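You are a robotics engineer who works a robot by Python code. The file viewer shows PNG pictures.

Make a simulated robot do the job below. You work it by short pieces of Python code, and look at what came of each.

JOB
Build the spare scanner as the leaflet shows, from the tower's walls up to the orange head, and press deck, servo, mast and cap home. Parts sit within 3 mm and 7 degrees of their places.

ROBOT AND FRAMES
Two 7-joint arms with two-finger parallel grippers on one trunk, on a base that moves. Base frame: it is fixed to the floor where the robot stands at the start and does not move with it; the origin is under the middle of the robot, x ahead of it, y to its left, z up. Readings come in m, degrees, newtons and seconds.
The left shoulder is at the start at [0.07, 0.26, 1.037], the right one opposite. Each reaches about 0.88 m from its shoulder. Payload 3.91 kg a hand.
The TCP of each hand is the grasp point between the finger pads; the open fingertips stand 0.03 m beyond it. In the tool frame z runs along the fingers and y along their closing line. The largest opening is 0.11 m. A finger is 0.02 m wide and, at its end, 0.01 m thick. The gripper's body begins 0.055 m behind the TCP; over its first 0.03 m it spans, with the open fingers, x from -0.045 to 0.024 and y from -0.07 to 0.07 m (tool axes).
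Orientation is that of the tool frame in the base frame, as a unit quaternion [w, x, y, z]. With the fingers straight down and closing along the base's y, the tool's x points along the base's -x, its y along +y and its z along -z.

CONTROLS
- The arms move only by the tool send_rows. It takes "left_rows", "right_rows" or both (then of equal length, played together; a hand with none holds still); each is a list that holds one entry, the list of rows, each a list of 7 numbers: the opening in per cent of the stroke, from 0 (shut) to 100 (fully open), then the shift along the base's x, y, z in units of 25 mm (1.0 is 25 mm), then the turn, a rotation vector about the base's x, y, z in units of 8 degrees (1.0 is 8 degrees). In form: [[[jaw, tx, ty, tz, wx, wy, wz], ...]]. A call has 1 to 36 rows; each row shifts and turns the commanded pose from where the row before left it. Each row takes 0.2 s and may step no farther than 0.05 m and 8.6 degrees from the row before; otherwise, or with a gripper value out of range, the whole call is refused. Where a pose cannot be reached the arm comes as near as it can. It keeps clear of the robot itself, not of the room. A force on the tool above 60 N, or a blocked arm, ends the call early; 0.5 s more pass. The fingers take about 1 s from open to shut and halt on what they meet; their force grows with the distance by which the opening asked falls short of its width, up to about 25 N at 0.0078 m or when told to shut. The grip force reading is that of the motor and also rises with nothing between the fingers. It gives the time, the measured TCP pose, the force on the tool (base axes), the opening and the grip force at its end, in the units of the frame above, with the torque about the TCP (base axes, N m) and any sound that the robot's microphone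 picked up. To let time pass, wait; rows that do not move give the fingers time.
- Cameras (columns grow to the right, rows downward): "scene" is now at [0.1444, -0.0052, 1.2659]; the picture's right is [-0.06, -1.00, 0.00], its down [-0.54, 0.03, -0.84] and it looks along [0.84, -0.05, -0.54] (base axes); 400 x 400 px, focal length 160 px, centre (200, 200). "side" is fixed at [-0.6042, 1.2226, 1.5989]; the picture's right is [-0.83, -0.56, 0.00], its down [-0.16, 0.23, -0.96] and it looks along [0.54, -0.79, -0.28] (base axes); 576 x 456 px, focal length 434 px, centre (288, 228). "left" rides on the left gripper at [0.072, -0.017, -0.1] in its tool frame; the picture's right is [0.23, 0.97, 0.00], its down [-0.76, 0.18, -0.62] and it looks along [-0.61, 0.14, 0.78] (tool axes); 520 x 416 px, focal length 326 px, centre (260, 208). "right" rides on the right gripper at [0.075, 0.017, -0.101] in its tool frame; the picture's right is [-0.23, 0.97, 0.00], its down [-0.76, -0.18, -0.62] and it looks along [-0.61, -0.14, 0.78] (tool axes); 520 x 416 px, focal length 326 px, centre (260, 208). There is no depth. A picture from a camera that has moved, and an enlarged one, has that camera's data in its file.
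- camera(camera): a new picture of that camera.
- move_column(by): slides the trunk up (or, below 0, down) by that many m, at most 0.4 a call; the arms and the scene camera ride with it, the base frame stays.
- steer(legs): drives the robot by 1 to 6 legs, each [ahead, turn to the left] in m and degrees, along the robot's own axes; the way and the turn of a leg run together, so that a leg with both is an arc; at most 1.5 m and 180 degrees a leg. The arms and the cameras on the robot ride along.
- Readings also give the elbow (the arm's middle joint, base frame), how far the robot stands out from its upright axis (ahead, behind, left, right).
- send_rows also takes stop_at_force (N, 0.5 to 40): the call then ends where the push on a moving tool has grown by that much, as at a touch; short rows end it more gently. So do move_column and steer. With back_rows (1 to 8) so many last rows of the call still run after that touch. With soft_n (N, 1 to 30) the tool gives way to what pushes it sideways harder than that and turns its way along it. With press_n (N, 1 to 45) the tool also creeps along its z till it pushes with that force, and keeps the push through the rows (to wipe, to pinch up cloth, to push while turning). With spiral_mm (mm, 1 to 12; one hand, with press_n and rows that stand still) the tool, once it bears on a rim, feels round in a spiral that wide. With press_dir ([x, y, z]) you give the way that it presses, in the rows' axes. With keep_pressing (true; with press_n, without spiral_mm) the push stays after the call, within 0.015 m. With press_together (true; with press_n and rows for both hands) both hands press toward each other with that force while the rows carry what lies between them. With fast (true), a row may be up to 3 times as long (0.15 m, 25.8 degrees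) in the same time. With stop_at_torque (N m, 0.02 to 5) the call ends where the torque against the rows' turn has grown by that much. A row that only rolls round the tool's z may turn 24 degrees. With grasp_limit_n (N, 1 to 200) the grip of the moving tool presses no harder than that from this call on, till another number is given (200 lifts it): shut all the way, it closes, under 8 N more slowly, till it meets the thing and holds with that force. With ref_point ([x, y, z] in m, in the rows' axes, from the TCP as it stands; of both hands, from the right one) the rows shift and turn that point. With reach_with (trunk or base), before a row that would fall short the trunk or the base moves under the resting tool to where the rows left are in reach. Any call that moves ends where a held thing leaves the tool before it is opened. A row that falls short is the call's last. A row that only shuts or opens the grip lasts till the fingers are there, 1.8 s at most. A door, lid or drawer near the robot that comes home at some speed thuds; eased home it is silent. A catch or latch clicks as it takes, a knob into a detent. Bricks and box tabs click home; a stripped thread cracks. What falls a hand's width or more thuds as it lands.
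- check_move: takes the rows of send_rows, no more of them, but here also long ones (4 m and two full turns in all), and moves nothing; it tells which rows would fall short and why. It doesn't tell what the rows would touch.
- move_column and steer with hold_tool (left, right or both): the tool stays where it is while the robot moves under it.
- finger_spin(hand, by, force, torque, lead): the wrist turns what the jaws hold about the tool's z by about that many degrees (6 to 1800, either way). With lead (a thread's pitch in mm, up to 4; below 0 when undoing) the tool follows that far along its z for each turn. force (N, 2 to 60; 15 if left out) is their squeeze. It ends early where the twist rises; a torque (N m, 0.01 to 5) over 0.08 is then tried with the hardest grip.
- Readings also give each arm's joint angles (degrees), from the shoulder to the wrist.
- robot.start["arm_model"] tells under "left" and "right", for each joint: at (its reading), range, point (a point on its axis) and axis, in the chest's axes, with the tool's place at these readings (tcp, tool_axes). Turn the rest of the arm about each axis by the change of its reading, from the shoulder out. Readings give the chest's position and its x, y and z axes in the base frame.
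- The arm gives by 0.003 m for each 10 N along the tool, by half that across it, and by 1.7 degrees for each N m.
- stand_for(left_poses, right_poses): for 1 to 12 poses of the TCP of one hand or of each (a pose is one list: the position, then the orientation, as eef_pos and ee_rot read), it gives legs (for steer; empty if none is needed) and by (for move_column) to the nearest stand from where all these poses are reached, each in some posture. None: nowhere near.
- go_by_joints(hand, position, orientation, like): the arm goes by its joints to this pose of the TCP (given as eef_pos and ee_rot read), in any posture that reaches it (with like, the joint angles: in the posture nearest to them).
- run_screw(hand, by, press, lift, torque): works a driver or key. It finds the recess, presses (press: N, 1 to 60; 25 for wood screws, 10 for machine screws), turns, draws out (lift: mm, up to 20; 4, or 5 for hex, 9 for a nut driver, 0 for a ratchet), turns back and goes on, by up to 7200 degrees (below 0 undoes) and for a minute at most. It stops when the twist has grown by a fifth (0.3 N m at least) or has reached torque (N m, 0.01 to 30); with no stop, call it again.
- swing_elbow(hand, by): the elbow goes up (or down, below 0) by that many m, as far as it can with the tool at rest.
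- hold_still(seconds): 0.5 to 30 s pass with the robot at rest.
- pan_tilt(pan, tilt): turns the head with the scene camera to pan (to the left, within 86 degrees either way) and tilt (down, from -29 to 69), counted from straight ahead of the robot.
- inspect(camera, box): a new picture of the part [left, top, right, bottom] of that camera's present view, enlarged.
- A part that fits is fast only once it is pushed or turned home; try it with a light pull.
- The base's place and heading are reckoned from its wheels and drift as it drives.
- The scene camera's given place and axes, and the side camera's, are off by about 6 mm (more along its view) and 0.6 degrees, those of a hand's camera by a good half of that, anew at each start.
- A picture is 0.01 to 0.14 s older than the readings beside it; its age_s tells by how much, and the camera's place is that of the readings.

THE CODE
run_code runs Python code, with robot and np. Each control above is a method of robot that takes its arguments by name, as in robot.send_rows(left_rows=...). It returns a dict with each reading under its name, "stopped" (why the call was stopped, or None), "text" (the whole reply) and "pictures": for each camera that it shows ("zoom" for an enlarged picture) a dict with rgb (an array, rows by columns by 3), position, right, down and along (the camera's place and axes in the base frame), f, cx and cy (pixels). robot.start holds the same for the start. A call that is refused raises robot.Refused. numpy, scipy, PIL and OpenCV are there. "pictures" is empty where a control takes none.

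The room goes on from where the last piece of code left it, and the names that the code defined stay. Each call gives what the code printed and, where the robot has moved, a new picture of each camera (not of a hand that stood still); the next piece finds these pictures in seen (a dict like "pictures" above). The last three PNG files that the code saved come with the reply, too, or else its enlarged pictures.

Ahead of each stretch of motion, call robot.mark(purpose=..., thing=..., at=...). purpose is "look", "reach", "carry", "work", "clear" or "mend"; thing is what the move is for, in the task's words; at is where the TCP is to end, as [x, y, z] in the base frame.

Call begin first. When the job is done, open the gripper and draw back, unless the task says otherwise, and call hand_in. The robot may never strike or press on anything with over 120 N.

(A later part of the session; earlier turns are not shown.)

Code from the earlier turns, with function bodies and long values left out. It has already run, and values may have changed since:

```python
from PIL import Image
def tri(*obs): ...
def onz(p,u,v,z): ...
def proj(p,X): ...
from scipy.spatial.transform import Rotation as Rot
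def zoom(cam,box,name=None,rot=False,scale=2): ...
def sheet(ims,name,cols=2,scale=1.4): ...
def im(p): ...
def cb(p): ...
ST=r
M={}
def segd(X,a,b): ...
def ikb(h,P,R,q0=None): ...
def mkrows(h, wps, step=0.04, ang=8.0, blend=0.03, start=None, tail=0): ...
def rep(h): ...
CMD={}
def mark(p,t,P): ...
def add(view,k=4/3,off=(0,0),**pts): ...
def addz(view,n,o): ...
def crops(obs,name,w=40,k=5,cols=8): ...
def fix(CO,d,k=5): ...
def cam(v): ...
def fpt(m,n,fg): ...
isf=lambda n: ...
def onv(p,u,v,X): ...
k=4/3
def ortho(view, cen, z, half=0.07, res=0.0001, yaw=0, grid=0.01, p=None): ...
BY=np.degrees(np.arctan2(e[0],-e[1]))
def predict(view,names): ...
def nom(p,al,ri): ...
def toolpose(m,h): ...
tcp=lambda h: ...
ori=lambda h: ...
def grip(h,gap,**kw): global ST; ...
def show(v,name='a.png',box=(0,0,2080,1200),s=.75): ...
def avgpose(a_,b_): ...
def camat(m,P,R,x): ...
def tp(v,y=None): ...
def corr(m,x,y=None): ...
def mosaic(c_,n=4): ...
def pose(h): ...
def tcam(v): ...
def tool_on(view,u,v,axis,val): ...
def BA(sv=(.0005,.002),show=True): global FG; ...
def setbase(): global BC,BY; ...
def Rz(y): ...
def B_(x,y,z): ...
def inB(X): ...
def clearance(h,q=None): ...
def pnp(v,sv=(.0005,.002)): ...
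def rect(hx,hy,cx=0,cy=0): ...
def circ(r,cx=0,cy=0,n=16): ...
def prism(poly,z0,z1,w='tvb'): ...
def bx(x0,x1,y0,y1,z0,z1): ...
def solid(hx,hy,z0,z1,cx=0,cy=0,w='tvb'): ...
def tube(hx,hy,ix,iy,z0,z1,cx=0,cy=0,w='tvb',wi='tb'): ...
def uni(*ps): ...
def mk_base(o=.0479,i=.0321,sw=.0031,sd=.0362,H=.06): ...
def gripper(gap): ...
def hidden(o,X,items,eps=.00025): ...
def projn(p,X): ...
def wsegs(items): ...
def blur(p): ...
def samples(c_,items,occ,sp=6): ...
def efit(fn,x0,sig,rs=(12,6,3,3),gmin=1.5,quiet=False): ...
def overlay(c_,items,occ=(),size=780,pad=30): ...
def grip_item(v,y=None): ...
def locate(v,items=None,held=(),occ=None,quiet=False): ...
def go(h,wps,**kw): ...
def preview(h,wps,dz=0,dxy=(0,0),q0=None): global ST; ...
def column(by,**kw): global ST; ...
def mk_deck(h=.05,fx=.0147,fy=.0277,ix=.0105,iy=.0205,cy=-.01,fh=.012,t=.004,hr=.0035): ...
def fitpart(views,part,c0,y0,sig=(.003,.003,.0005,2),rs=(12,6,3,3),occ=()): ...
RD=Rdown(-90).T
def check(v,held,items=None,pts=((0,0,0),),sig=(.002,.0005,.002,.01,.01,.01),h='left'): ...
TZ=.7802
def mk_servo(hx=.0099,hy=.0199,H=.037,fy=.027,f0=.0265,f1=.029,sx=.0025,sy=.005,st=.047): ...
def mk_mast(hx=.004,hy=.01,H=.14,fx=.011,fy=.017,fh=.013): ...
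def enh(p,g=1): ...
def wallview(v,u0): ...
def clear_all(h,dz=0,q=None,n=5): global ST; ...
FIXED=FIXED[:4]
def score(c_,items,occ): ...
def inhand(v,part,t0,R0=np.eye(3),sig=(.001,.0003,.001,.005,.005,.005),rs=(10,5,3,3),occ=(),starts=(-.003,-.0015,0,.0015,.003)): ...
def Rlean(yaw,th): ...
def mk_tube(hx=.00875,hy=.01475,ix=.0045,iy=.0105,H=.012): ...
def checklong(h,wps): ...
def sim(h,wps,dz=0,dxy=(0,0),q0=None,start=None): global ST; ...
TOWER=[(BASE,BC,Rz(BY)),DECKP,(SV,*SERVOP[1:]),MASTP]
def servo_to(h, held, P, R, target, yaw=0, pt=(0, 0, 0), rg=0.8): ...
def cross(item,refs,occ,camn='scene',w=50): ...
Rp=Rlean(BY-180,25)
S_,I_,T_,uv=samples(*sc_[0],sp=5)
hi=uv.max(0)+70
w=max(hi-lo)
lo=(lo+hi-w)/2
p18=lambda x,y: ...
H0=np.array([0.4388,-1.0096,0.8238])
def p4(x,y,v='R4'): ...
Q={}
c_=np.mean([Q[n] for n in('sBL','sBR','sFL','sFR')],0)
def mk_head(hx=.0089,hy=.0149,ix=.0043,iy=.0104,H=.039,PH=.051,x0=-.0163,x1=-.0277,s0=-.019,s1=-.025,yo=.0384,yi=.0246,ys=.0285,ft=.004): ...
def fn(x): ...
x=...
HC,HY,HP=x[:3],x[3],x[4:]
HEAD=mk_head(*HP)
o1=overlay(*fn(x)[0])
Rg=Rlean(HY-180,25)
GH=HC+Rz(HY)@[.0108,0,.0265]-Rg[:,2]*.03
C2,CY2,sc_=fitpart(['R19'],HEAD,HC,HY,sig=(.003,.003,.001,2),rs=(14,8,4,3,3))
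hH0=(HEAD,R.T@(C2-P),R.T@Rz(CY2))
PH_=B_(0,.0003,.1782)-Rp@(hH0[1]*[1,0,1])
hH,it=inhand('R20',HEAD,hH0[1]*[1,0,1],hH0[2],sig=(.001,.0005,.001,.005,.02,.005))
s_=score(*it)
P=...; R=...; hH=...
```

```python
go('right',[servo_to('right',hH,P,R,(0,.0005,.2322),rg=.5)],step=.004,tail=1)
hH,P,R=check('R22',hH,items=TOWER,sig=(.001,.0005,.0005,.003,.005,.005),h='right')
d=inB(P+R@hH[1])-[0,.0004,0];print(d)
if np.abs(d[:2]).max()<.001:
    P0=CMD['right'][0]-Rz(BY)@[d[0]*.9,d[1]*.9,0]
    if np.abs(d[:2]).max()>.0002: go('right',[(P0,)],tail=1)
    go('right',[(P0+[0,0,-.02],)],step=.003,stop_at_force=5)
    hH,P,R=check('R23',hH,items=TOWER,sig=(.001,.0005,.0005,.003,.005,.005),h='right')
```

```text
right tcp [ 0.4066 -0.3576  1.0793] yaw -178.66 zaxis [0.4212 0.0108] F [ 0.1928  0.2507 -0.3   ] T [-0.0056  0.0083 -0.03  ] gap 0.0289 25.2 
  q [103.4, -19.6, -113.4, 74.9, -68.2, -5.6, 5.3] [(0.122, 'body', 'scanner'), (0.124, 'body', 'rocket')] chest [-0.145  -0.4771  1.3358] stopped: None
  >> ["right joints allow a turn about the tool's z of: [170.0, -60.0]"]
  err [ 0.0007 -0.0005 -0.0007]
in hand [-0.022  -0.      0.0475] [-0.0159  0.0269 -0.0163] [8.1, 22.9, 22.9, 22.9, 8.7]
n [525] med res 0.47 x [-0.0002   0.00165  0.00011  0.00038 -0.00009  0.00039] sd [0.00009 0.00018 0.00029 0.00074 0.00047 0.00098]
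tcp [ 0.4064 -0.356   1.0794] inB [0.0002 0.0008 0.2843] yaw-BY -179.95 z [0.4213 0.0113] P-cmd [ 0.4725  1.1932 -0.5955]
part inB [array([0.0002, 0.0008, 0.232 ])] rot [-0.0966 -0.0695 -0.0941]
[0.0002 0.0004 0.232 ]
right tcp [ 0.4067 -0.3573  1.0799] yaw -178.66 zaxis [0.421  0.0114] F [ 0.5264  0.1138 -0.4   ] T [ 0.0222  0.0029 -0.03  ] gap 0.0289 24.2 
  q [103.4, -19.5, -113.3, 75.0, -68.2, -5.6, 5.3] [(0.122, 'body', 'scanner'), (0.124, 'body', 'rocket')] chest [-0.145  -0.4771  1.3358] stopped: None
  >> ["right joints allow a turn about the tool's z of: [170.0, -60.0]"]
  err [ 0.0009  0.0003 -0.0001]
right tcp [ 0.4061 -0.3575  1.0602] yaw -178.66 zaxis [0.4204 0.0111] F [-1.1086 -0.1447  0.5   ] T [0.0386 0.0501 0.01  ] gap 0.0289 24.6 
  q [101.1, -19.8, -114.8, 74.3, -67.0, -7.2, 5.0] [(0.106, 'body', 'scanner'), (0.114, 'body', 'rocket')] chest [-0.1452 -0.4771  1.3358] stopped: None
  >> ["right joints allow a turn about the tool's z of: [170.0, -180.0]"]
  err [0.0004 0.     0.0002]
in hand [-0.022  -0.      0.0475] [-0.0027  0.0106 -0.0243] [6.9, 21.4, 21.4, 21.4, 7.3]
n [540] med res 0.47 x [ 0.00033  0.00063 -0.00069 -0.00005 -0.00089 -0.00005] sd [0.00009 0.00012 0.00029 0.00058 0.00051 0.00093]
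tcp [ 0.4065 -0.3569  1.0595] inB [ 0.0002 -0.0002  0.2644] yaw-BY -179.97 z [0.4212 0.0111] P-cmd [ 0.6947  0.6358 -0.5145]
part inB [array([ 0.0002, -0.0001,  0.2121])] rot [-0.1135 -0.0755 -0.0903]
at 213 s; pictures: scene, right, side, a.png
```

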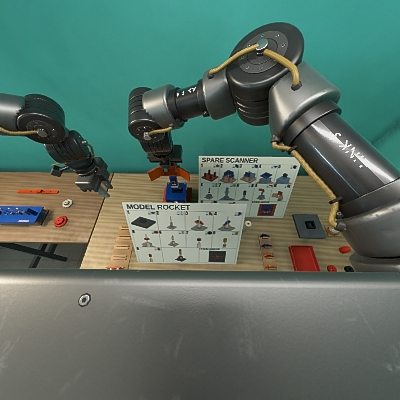

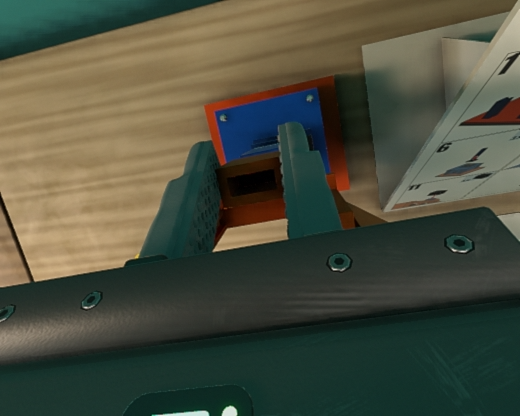

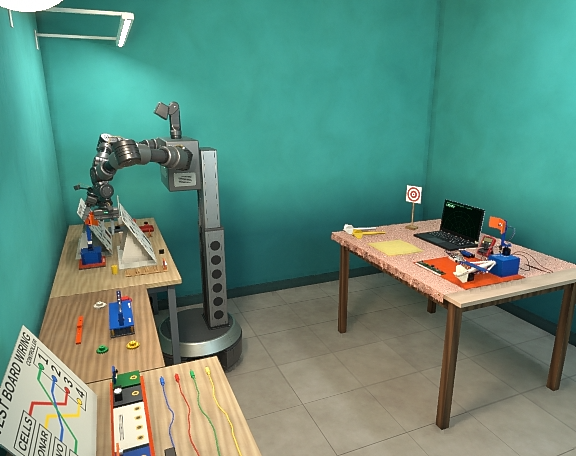

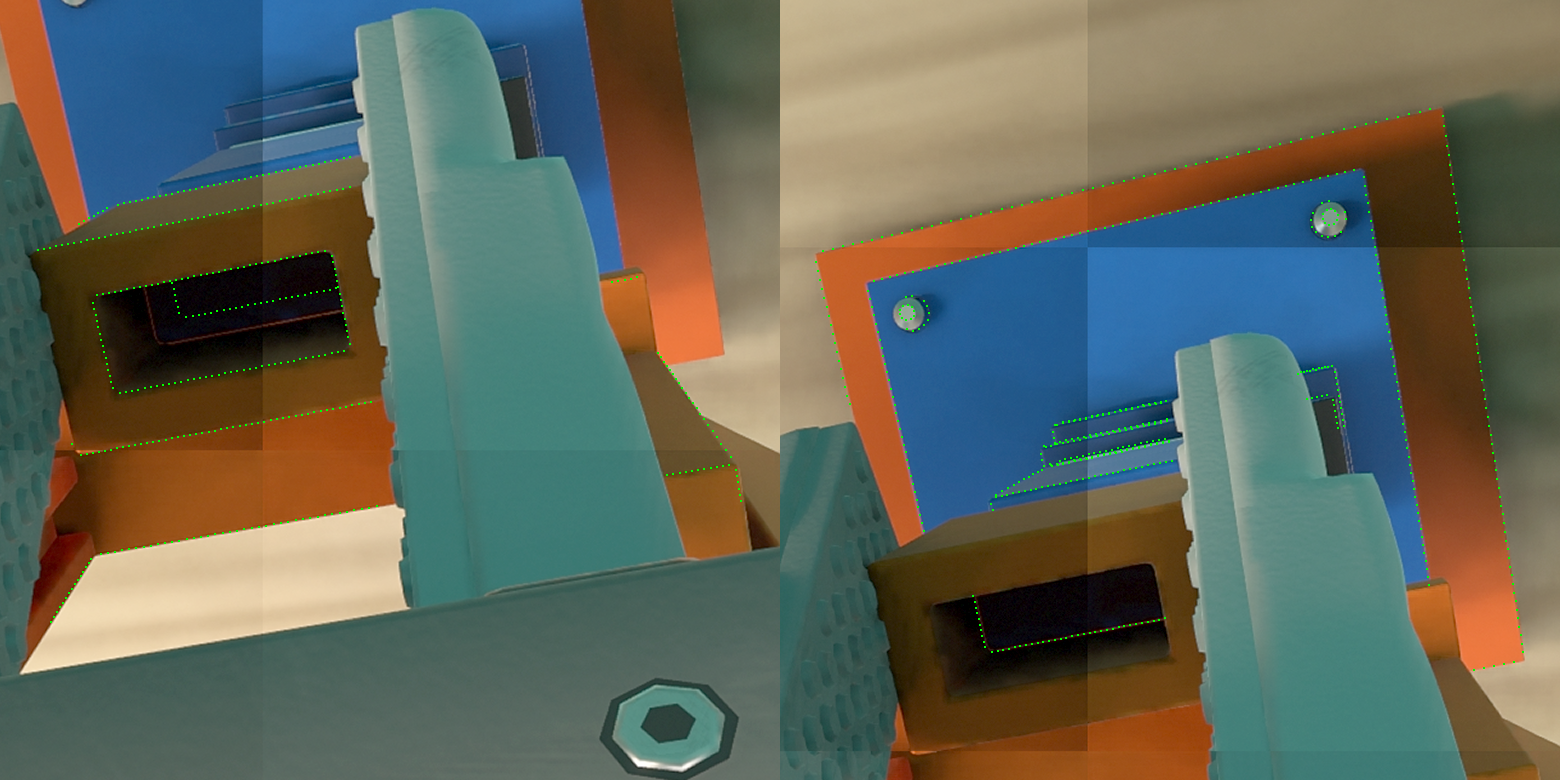

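```python
P0=CMD['right'][0]+[-.0001,.0002,-.0348]
go('right',[(P0,)],step=.005,stop_at_force=6)
M['R24']=mosaic('right');P,R,_=locate('R24',items=TOWER,held=[hH]);print(inB(P+R@hH[1]))
KC=onz(cam('L28'),26*4,219*4,.798);print(KC)
add('L10',W3L=(1205,421),W3R=(1005,796));pnp('L10')
sb_=onz(cam('L10'),557*k,186*k,.7847);st=onv(cam('L10'),494*k,287*k,sb_);sr=onz(cam('L10'),479*k,624*k,st[2]);print(sb_,st,sr)
sheet([ortho(v,KC,.798,.04,.00016) for v in('L28','S0','S5')]+[im(M['L28']).crop((0,760,220,980)).resize((500,500),Image.BICUBIC).point(lambda x:255*(x/255)**.5),im(zoom('side',[150,243,174,262])).resize((500,400)).crop((0,0,500,500)).point(lambda x:255*(x/255)**.5)],'a.png',cols=3,scale=1)
```

```text
right tcp [ 0.4068 -0.3578  1.0291] yaw -178.67 zaxis [0.4192 0.0116] F [-0.9158  0.106   0.4   ] T [0.0415 0.028  0.02  ] gap 0.0289 25.0 
  q [96.1, -19.9, -114.4, 71.6, -67.4, -11.1, 2.6] [(0.086, 'body', 'scanner'), (0.1, 'body', 'rocket')] chest [-0.1449 -0.4777  1.3341] stopped: stopped in row 8 (right hand): the force on the tool changed by as much as was asked; the commanded pose now lies on the row's line, as far along as the tool got
  >> ["right joints allow a turn about the tool's z of: [180.0, -180.0]", "stopped in row 8 (right hand): the force on the tool changed by as much as was asked; the commanded pose now lies on the row's line, as far along as the tool got"]
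  err [ 0.0012 -0.0004  0.0039]
  (CMD z reset)
n [623] med res 0.60 x [-0.00037  0.00103 -0.00093 -0.00113 -0.00091 -0.00033] sd [0.00005 0.00007 0.00024 0.00043 0.0004  0.00088]
tcp [ 0.4065 -0.3567  1.0282] inB [ 0.0002 -0.      0.2331] yaw-BY -179.96 z [0.42   0.0104] P-cmd [ 0.7796  0.6178 -0.9285]
[0.0002 0.     0.1807]
[ 0.0441 -0.3973  0.798 ]
res [ 0.7  0.1 -0.9 -0.2] d [0.1212 0.3978 0.1172] [ 0.0504 -0.0044 -0.1014]
tcp [ 0.1009 -0.1371  0.8493] inB [-0.3003  0.2265  0.0542] yaw -89.33 z [-0.0022  0.0012] P-cmd [ 0.3325 -0.1439 -0.5939] fk [-0.7705 -0.1264 -2.31  ]
[ 0.0543 -0.1096  0.7847] [ 0.0547 -0.1098  0.8323] [ 0.0554 -0.1657  0.8323]
at 215 s; pictures: scene, right, side, a.png
```

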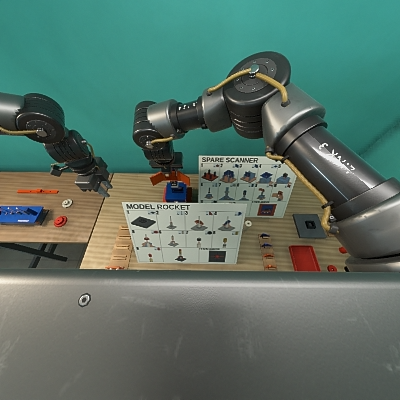

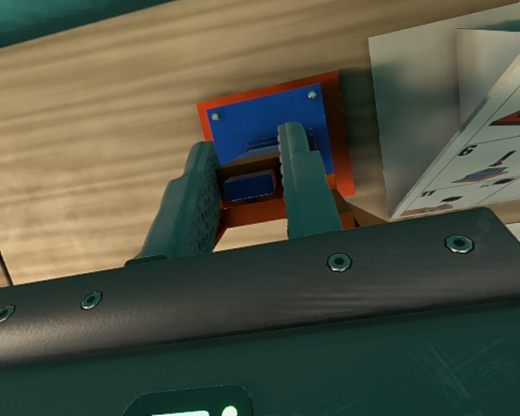

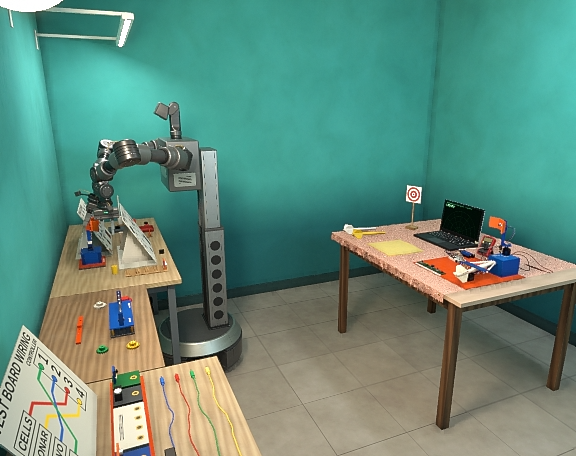

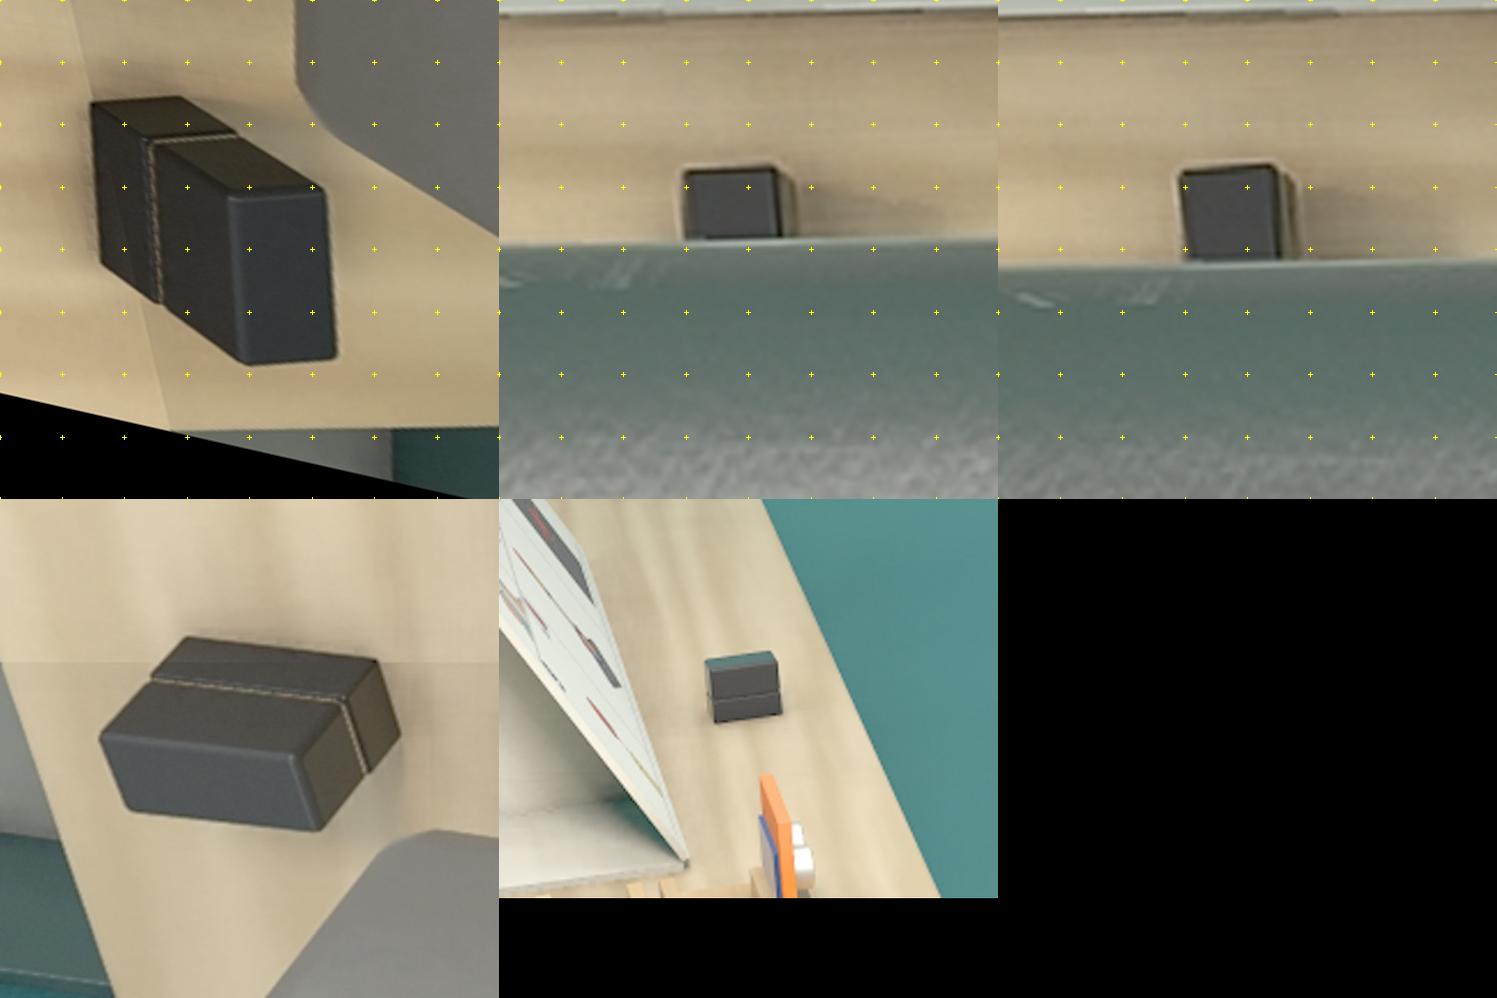

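```python
P1=CMD['right'][0];wp=[(P1+[0,0,.06],),(P1+[-.015,-.08,.11],),((.33,-.72,1.16),Rlean(-179,12))]
go('right',wp,check=True)
mark('clear','orange head',wp[-1][0])
grip('right',.042)
go('right',wp,blend=.02)
NC=np.r_[(st+sr)[:2]/2,.7847];NY=.75
print('pcb top',onv(cam('L10'),541*k,295*k,NC+[.0033,.0225,0]))
GN=NC+[0,0,.0476-.010+.03];PN=B_(-.022,.0003,.179+.004+.0676)
wpn=[((.16,-.132,.95),-89.25,.026),(GN+[.01,0,.04],),(GN+[0,0,.022],)]
backn=[(GN,),(GN+[0,0,.035],),((.17,-.135,.98),),((.33,-.15,1.11),),(PN+[0,.05,.085],BY-90),(PN+[0,0,.07],),(PN,),(PN+[0,0,.05],)]
checklong('left',wpn+backn);sim('left',wpn+backn)
sheet([im(zoom('side',[66,200,126,248])),im(zoom('scene',[148,152,204,208])).resize((456,456)).crop((0,0,576,456))],'a.png',scale=1.35)
```

```text
13 every row is in reach
right tcp [ 0.4086 -0.3578  1.0273] yaw -178.71 zaxis [0.4206 0.011 ] F [0.3586 0.3625 0.1   ] T [ 0.0415  0.028  -0.01  ] gap 0.0421 0.0 
  q [96.1, -19.8, -114.5, 71.5, -67.3, -11.2, 2.5] [(0.084, 'body', 'scanner'), (0.102, 'body', 'rocket')] chest [-0.1448 -0.4777  1.3341] stopped: None
  >> ["right joints allow a turn about the tool's z of: [180.0, -180.0]"]
right tcp [ 0.3309 -0.7227  1.159 ] yaw -178.59 zaxis [0.2114 0.0102] F [0.1908 0.6112 0.7   ] T [ 0.0112 -0.0166  0.    ] gap 0.0421 0.1 
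  q [120.4, 37.8, -115.4, 127.2, -70.0, 3.2, -3.7] [(0.166, 'body', 'rocket'), (0.188, 'cam', 'wall')] chest [-0.1449 -0.478   1.3344] stopped: None
  >> ["right joints allow a turn about the tool's z of: [170.0, -170.0]"]
  err [ 0.0009 -0.0027 -0.001 ]
pcb top [ 0.0584 -0.1153  0.8178]
10 every row is in reach
[ 0.16  -0.132  0.95 ] -89 0.0 [  95   52 -134  137  -58  -26   76] (0.038, 'body', 'rocket')
[ 0.065 -0.138  0.892] -89 0.0 [  77   53 -138  141  -51  -47   73] (0.039, 'body', 'rocket')
[ 0.055 -0.138  0.874] -89 0.0 [  72   54 -137  138  -47  -50   68] (0.058, 'body', 'rocket')
[ 0.055 -0.138  0.852] -89 0.0 [  69   54 -136  134  -43  -50   63] (0.049, 'body', 'rocket')
[ 0.055 -0.138  0.887] -89 0.0 [  75   53 -139  141  -49  -50   72] (0.064, 'body', 'rocket')
[ 0.17  -0.135  0.98 ] -89 0.0 [ 102   51 -135  139  -59  -21   79] (0.035, 'body', 'rocket')
[ 0.33 -0.15  1.11] -89 0.0 [ 119   42 -127  115  -66   12   68] (0.035, 'body', 'rocket')
[ 0.384 -0.307  1.131] -89 0.0 [ 115   19 -119  100  -65   19   80] (0.134, 'body', 'rocket')
[ 0.384 -0.357  1.116] -89 0.0 [ 112   12 -118   97  -65   19   84] (0.145, 'body', 'scanner')
[ 0.384 -0.357  1.046] -89 0.0 [ 105   11 -121   95  -61   12   84] (0.09, 'body', 'scanner')
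[ 0.384 -0.357  1.096] -89 0.0 [ 110   12 -119   97  -64   17   84] (0.107, 'body', 'scanner')
at 219 s; pictures: scene, right, side, a.png
```

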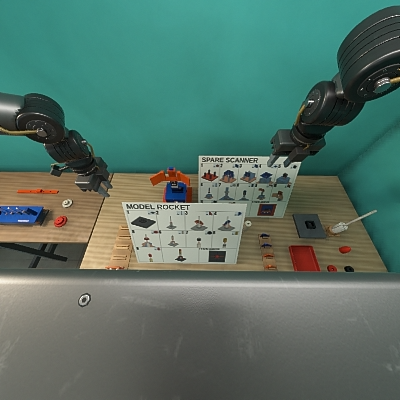

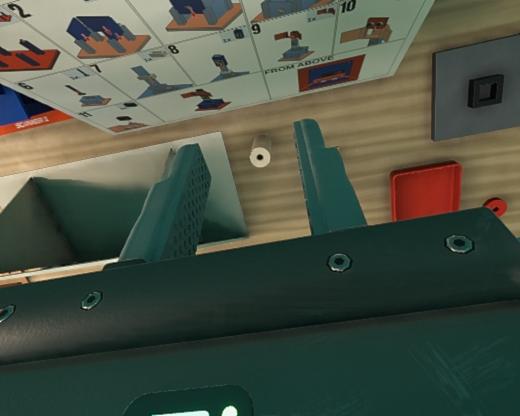

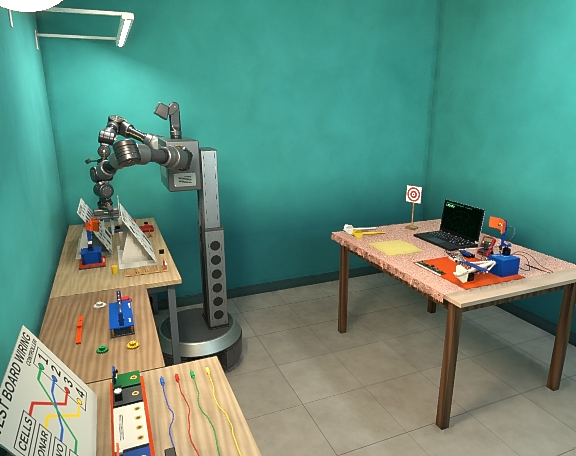

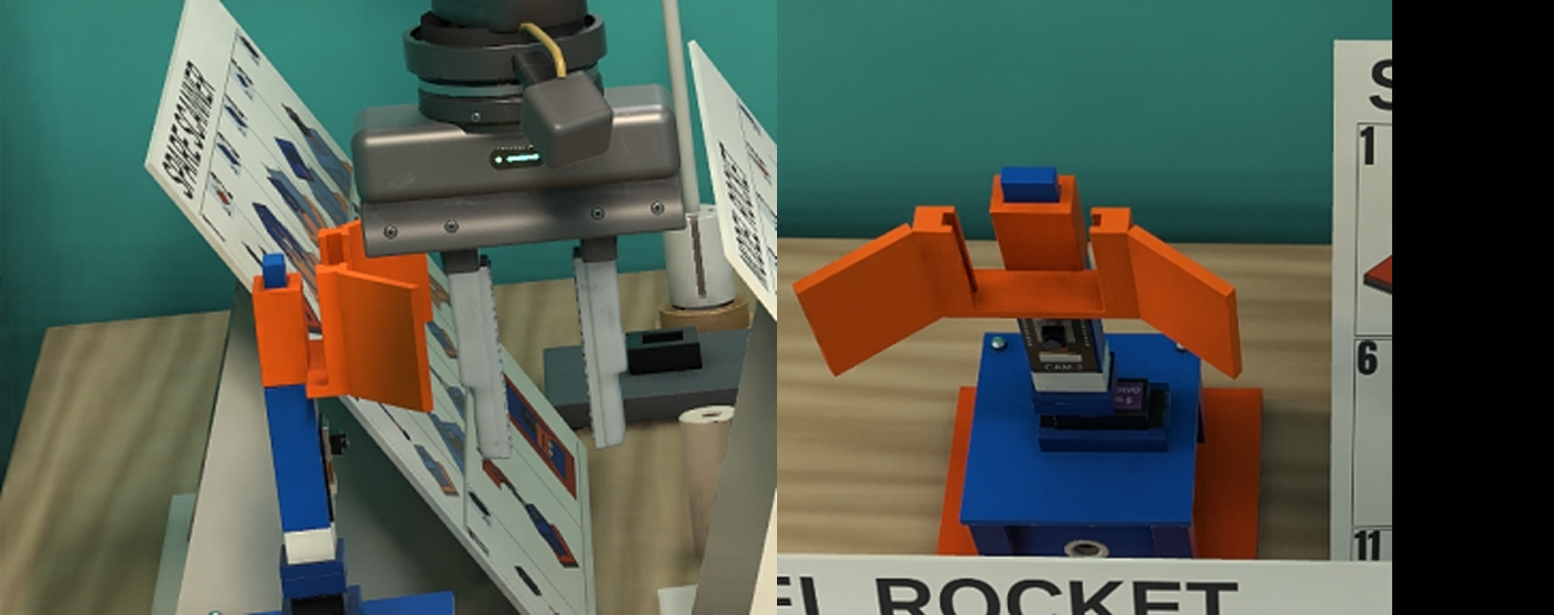

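```python
print(tool_on('L4',600+352,620,0,.008),tool_on('L4',600+340,683,0,.008),tool_on('L4',600+590,650,0,.008),tool_on('L4',600+598,728,0,.008))
def mk_son(hx=.00245,hy=.028,H=.0476): return solid(hx,hy,0,H,w='tv')
RACK=(dict(s=[],b=[bx(.003,.0095,-.03,.0245,0,.012),bx(-.003,-.0095,-.03,.0245,0,.012)]),NC,Rz(NY))
def fn(x): 
    p=mk_son(*x[4:]);p['s']=p['s']+[[(x[4],x[5],0),(-x[4],x[5],0)]];return [(cam(v),[(p,x[:3],Rz(x[3]))],[grip_item(v),RACK]) for v in('L10','L12')]
x=efit(fn,[*NC,NY,.00245,.028,.0476],[.001,.001,.0003,1,.0003,.0005,.001],rs=(8,4,3));NC,NY,NP=x[:3],x[3],x[4:];SONAR=fn(x)[0][1][0][0]
GN=NC+[0,0,NP[2]-.009+.03]
CMD['left']=(tcp('left'),CMD['left'][1])
mark('reach','sonar board',GN)
go('left',[((.16,-.132,.95),NY-90,.026),(GN+[.008,0,.04],),(GN+[0,0,.02],)],step=.035,blend=.015)
M['L29']=mosaic('left');N2,NY2,sc_=fitpart(['L29'],SONAR,NC,NY,sig=(.003,.003,.001,2),rs=(16,8,4,3,3),occ=[RACK]);print(N2-NC,NY2-NY,score(*sc_[0]))
sheet([overlay(*fn(x)[0]),overlay(*sc_[0],pad=120)],'a.png',scale=1)
```

```text
[ 0.008  -0.0139  0.0184] [ 0.008  -0.0144  0.0052] [0.008  0.0135 0.0222] [0.008  0.0128 0.0059]
n [189, 237] med res 0.25 x [ 0.05482 -0.13787  0.78451  0.75549  0.0025   0.02756  0.04661] sd [0.00003 0.00006 0.00024 0.0509  0.00001 0.00006 0.00025]
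left tcp [ 0.0543 -0.1349  0.872 ] yaw -89.10 zaxis [ 0.0026 -0.0016] F [-0.6382  0.052   0.2   ] T [-0.0472  0.0164 -0.02  ] gap 0.0251 0.2 
  q [64.6, 58.2, -124.9, 138.1, -54.5, -49.4, 67.6] [(0.058, 'body', 'rocket'), (0.103, 'flange', 'rocket')] chest [-0.1436 -0.4788  1.3325] stopped: None
  >> ["left joints allow a turn about the tool's z of: [240.0, -100.0]"]
  err [-0.0006  0.0029 -0.0001]
n [193] med res 0.45 x [ 0.0557  -0.13818  0.78404  0.8812 ] sd [0.0001  0.00023 0.00063 0.079  ]
[ 0.0009 -0.0003 -0.0005] 0.125714691544349 23.50263
at 222 s; pictures: scene, left, side, a.png
```

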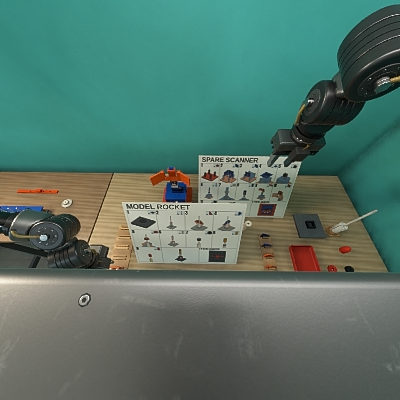

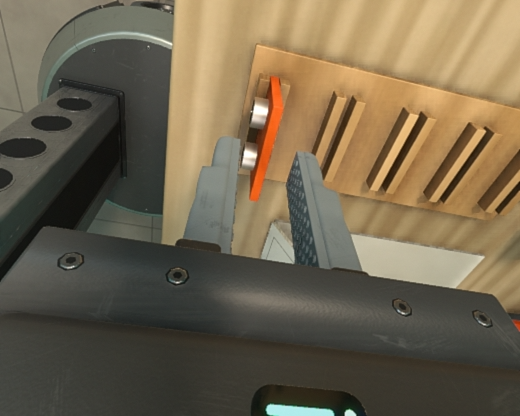

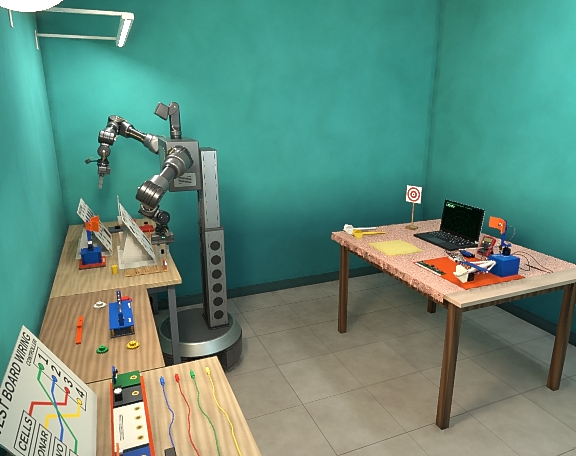

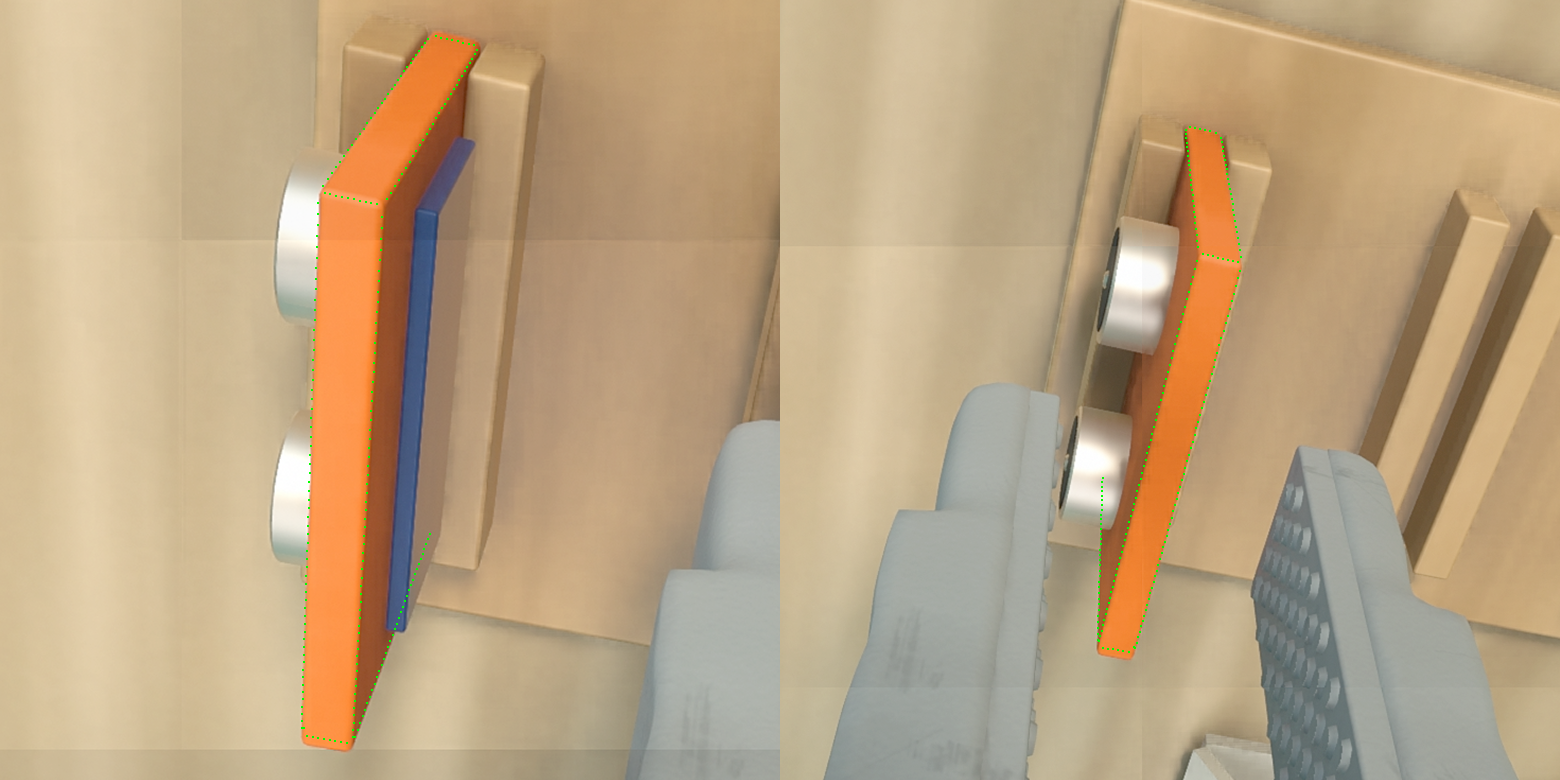

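```python
SONAR=mk_son(.0025,.0279,.047);SONAR['s']=SONAR['s']+[[(.0025,.0279,0),(-.0025,.0279,0)]]
N2,NY2,sc_=fitpart(['L29'],SONAR,N2-[0,.0004,0],NY2,sig=(.001,.001,.0005,1),rs=(5,3,3),occ=[RACK])
GN=N2+[0,0,.047-.009+.03];CMD['left']=(tcp('left'),CMD['left'][1])
go('left',[(GN,None,.018)],step=.008)
grip('left',0)
assert .003<ST['left_finger_gap']<.0055
mark('carry','sonar board',PN)
go('left',[(GN+[0,0,.035],),((.17,-.135,.98),),((.33,-.15,1.115),),(PN+[0,.07,.088],BY-90),(PN+[0,0,.083],),(PN+[0,0,.07],)],step=.035,blend=.012)
go('left',[(PN+[0,0,.058],)],step=.006)
HEADP=(HEAD,B_(0,.0003,.179),Rz(BY))
M['L30']=mosaic('left');hN,it=inhand('L30',SONAR,np.array([0,0,.068]),RD,sig=(.001,.0003,.0007,.005,.005,.005))
P,R,sc_=locate('L30',items=TOWER,held=[hN],occ=FIXED+[HEADP])
def fit6(v,item,occ,sig=(.001,.001,.001,.01,.01,.02),rs=(10,5,3,3)):
    fn=lambda x:[(cam(v),[(item[0],item[1]+x[:3],Rot.from_rotvec(x[3:]).as_matrix()@item[2])],[grip_item(v)]+occ)]
    x=efit(fn,np.zeros(6),sig,rs);return fn(x)[0][1][0],fn(x)[0]
hw=(SONAR,P+R@hN[1],R@hN[2]);HEADP,s2=fit6('L30',HEADP,TOWER+[hw])
print('head',inB(HEADP[1]),np.degrees(Rot.from_matrix(Rz(BY).T@HEADP[2]).as_rotvec()))
print('board in head',[HEADP[2].T@(hw[1]+hw[2]@[0,y,0]-HEADP[1]) for y in(.028,-.028)],np.degrees(Rot.from_matrix(HEADP[2].T@hw[2]).as_rotvec()))
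sheet([overlay(*it),overlay(cam('L30'),TOWER+[HEADP],[grip_item('L30'),hw]+FIXED)],'a.png',scale=1)
```

```text
n [200] med res 0.44 x [ 0.05572 -0.13857  0.7837   0.93897] sd [0.00006 0.00017 0.00041 0.07704]
left tcp [ 0.0558 -0.141   0.8509] yaw -89.09 zaxis [ 0.002  -0.0015] F [ 0.4724 -0.1639  0.1   ] T [-0.0054 -0.0278  0.    ] gap 0.0184 0.1 
  q [61.2, 56.7, -123.7, 134.4, -51.2, -49.8, 64.2] [(0.044, 'body', 'rocket'), (0.09, 'flange', 'rocket')] chest [-0.1437 -0.4788  1.3325] stopped: None
  >> ["left joints allow a turn about the tool's z of: [230.0, -110.0]"]
  err [ 0.0001 -0.0025 -0.0008]
left tcp [ 0.0556 -0.1409  0.8509] yaw -89.09 zaxis [ 0.0006 -0.002 ] F [ 0.4685  0.5572 -0.7   ] T [-0.0083 -0.0056  0.    ] gap 0.0041 25.2 
  q [61.2, 56.8, -123.7, 134.3, -51.2, -49.7, 64.1] [(0.045, 'body', 'rocket'), (0.09, 'flange', 'rocket')] chest [-0.1439 -0.4788  1.3325] stopped: None
  >> ["left joints allow a turn about the tool's z of: [230.0, -110.0]"]
left tcp [ 0.3837 -0.3579  1.1158] yaw -88.60 zaxis [-0.0003 -0.0008] F [ 0.1889  0.9718 -0.5   ] T [0.0027 0.0139 0.01  ] gap 0.0039 24.7 
  q [110.2, 12.6, -114.3, 96.5, -68.2, 17.4, 83.5] [(0.142, 'body', 'scanner'), (0.152, 'j6', 'wall')] chest [-0.1435 -0.4782  1.333 ] stopped: None
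  >> ["left joints allow a turn about the tool's z of: [260.0, -90.0]"]
  err [-0.0006 -0.001   0.0001]
left tcp [ 0.384  -0.3581  1.103 ] yaw -88.69 zaxis [ 0.0006 -0.0001] F [0.5803 0.3914 0.3   ] T [-0.0166 -0.0112 -0.01  ] gap 0.0039 25.0 
  q [108.8, 12.4, -114.7, 96.0, -67.7, 16.1, 83.3] [(0.131, 'body', 'scanner'), (0.145, 'body', 'rocket')] chest [-0.1437 -0.4788  1.333 ] stopped: None
  >> ["left joints allow a turn about the tool's z of: [260.0, -90.0]"]
  err [-0.0003 -0.0012 -0.0007]
in hand [0.0022 0.0001 0.0681] [ 0.2222  0.0345 -0.1021] [10.2, 9.7, 21.7, 21.8, 22.7]
n [482] med res 0.46 x [ 0.00144 -0.00025 -0.00038 -0.00013  0.00237  0.00016] sd [0.0001  0.00016 0.00021 0.00061 0.00041 0.00098]
tcp [ 0.3854 -0.3584  1.1026] inB [-0.0209 -0.0011  0.3076] yaw-BY -89.98 z [-0.0018 -0.0003] P-cmd [ 1.0978 -1.4229 -1.0316]
n [335] med res 0.43 x [ 0.00038 -0.0007   0.00046  0.00115 -0.01286 -0.00137] sd [0.00005 0.00012 0.00029 0.00202 0.0015  0.00142]
head [ 0.0004 -0.0004  0.1795] [ 0.0491 -0.7382 -0.0784]
board in head [array([-0.0207,  0.0295,  0.0603]), array([-0.0205, -0.0265,  0.0603])] [-0.0261  1.0632  0.2031]
at 229 s; pictures: scene, left, side, a.png
```

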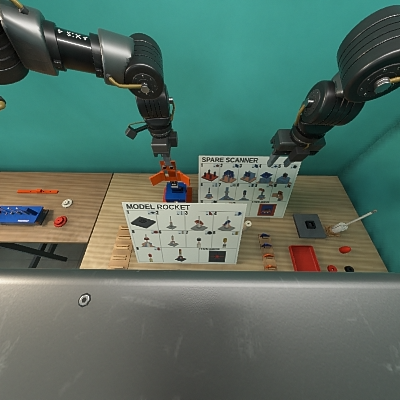

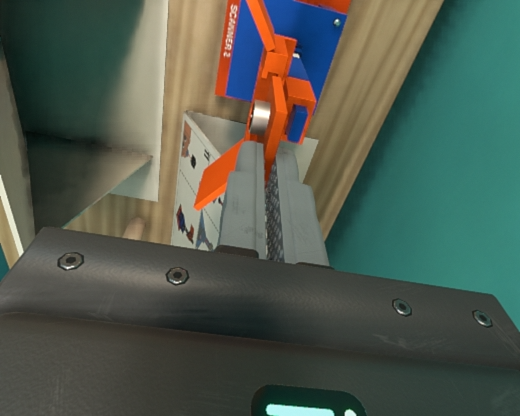

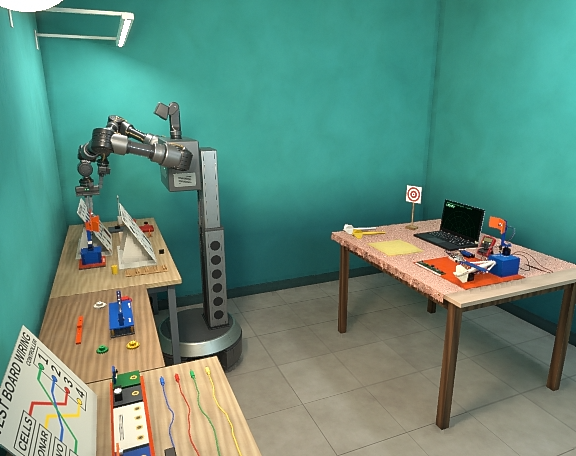

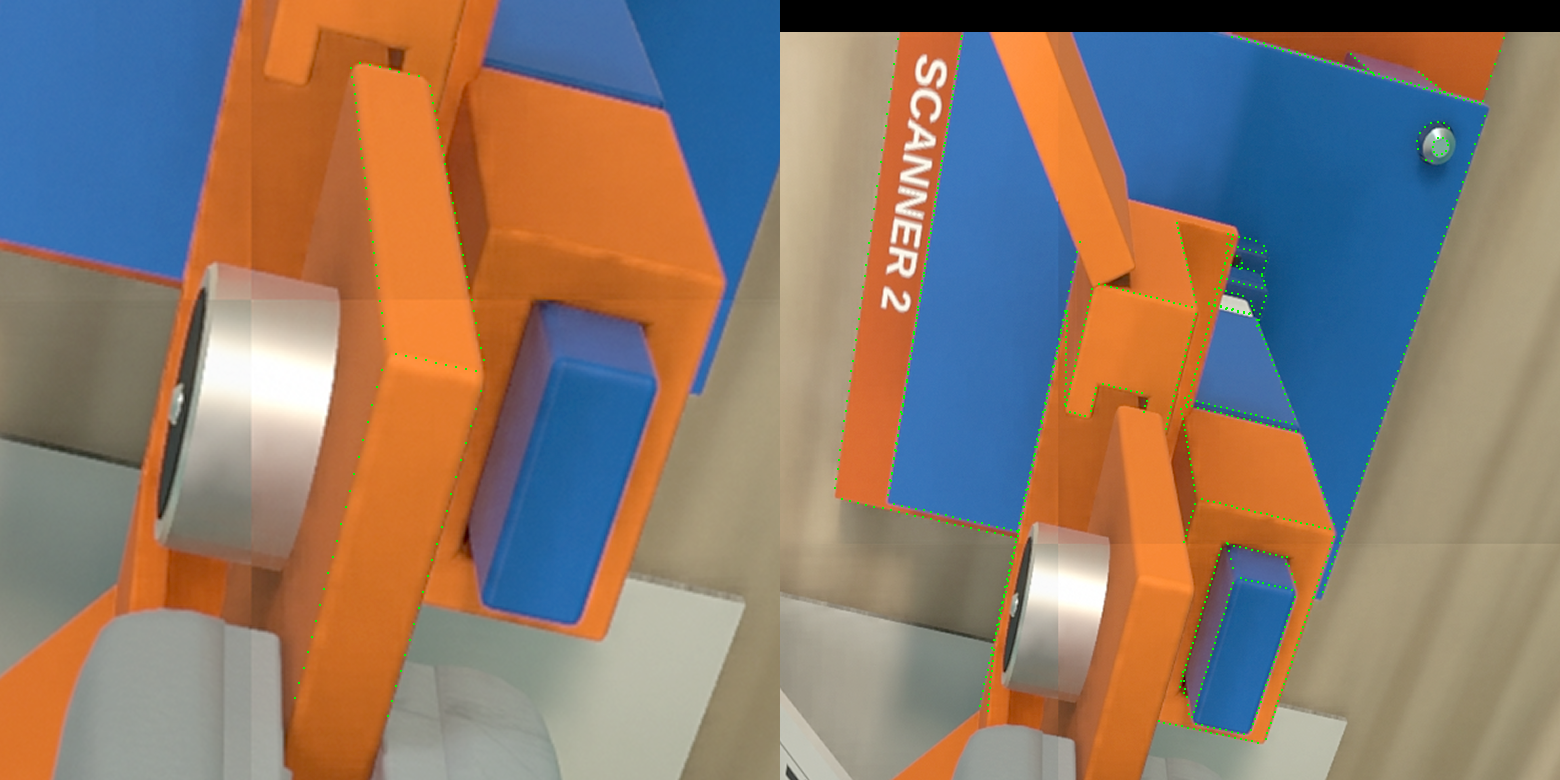

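```python
def servo_rel(h,held,P,R,ref,target,rg=.7):
    dR=Rot.from_rotvec(rg*Rot.from_matrix(ref[2]@(R@held[2]).T).as_rotvec()).as_matrix()
    Pn=ref[1]+ref[2]@np.array(target)-dR@R@held[1];return CMD[h][0]+Pn-P,dR@CMD[h][1]
def son_check(v):
    global hN,P,R,HEADP,hw
    M[v]=mosaic('left');hN,it=inhand(v,*hN,sig=(.001,.0003,.0005,.003,.003,.005),starts=(0,),rs=(5,3,3))
    P,R,sc_=locate(v,items=TOWER,held=[hN],occ=FIXED+[HEADP]);hw=(SONAR,P+R@hN[1],R@hN[2]);HEADP,s2=fit6(v,HEADP,TOWER+[hw],sig=(.0005,.0005,.0004,.005,.005,.01),rs=(6,3,3))
    print('head',inB(HEADP[1]),np.degrees(Rot.from_matrix(Rz(BY).T@HEADP[2]).as_rotvec()))
    e=[HEADP[2].T@(hw[1]+hw[2]@[0,y,0]-HEADP[1]) for y in(.028,-.028)];print('board in head',e,np.degrees(Rot.from_matrix(HEADP[2].T@hw[2]).as_rotvec()))
    sheet([overlay(*it),overlay(cam(v),[HEADP],[grip_item(v),hw]+TOWER)],'a.png',scale=1);return np.mean(e,0)
go('left',[servo_rel('left',hN,P,R,HEADP,(-.022,.0001,.0535))],step=.004,tail=1)
e=son_check('L31')
cross(hw,[HEADP],[grip_item('L31')]+TOWER).save('b.png')
```

```text
left tcp [ 0.3827 -0.3613  1.0971] yaw -88.74 zaxis [0.009  0.0002] F [-0.1138  0.5264 -0.1   ] T [-0.0361 -0.0002 -0.01  ] gap 0.0039 25.9 
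  q [108.2, 12.3, -114.7, 96.7, -67.4, 14.8, 83.9] [(0.125, 'body', 'scanner'), (0.138, 'body', 'rocket')] chest [-0.1437 -0.479   1.333 ] stopped: None
  >> ["left joints allow a turn about the tool's z of: [270.0, -90.0]"]
  err [ 0.0006 -0.0029  0.0002]
in hand [0.0021 0.0001 0.0683] [ 0.0303  0.0006 -0.0533] [22.6]
n [458] med res 0.45 x [ 0.0009   0.00108 -0.00064  0.00062  0.00271  0.00043] sd [0.0001  0.00015 0.00021 0.00059 0.00042 0.00098]
tcp [ 0.3836 -0.3602  1.0965] inB [-0.0228 -0.003   0.3014] yaw-BY -90.02 z [0.0063 0.0008] P-cmd [ 1.4888 -1.8508 -0.4305]
n [350] med res 0.33 x [ 0.00006 -0.00006 -0.00003  0.00017  0.00015  0.00016] sd [0.00005 0.0001  0.00022 0.00176 0.00137 0.00134]
head [ 0.0004 -0.0005  0.1794] [ 0.0592 -0.7297 -0.0696]
board in head [array([-0.0221,  0.0277,  0.0539]), array([-0.0219, -0.0283,  0.0539])] [0.0158 0.6219 0.2061]
ref [0.2698 1.2634] part-ref [0.4783 1.3169] lateral dir [-0.2701  0.9628  0.    ]
at 230 s; pictures: scene, left, side, a.png, b.png
```

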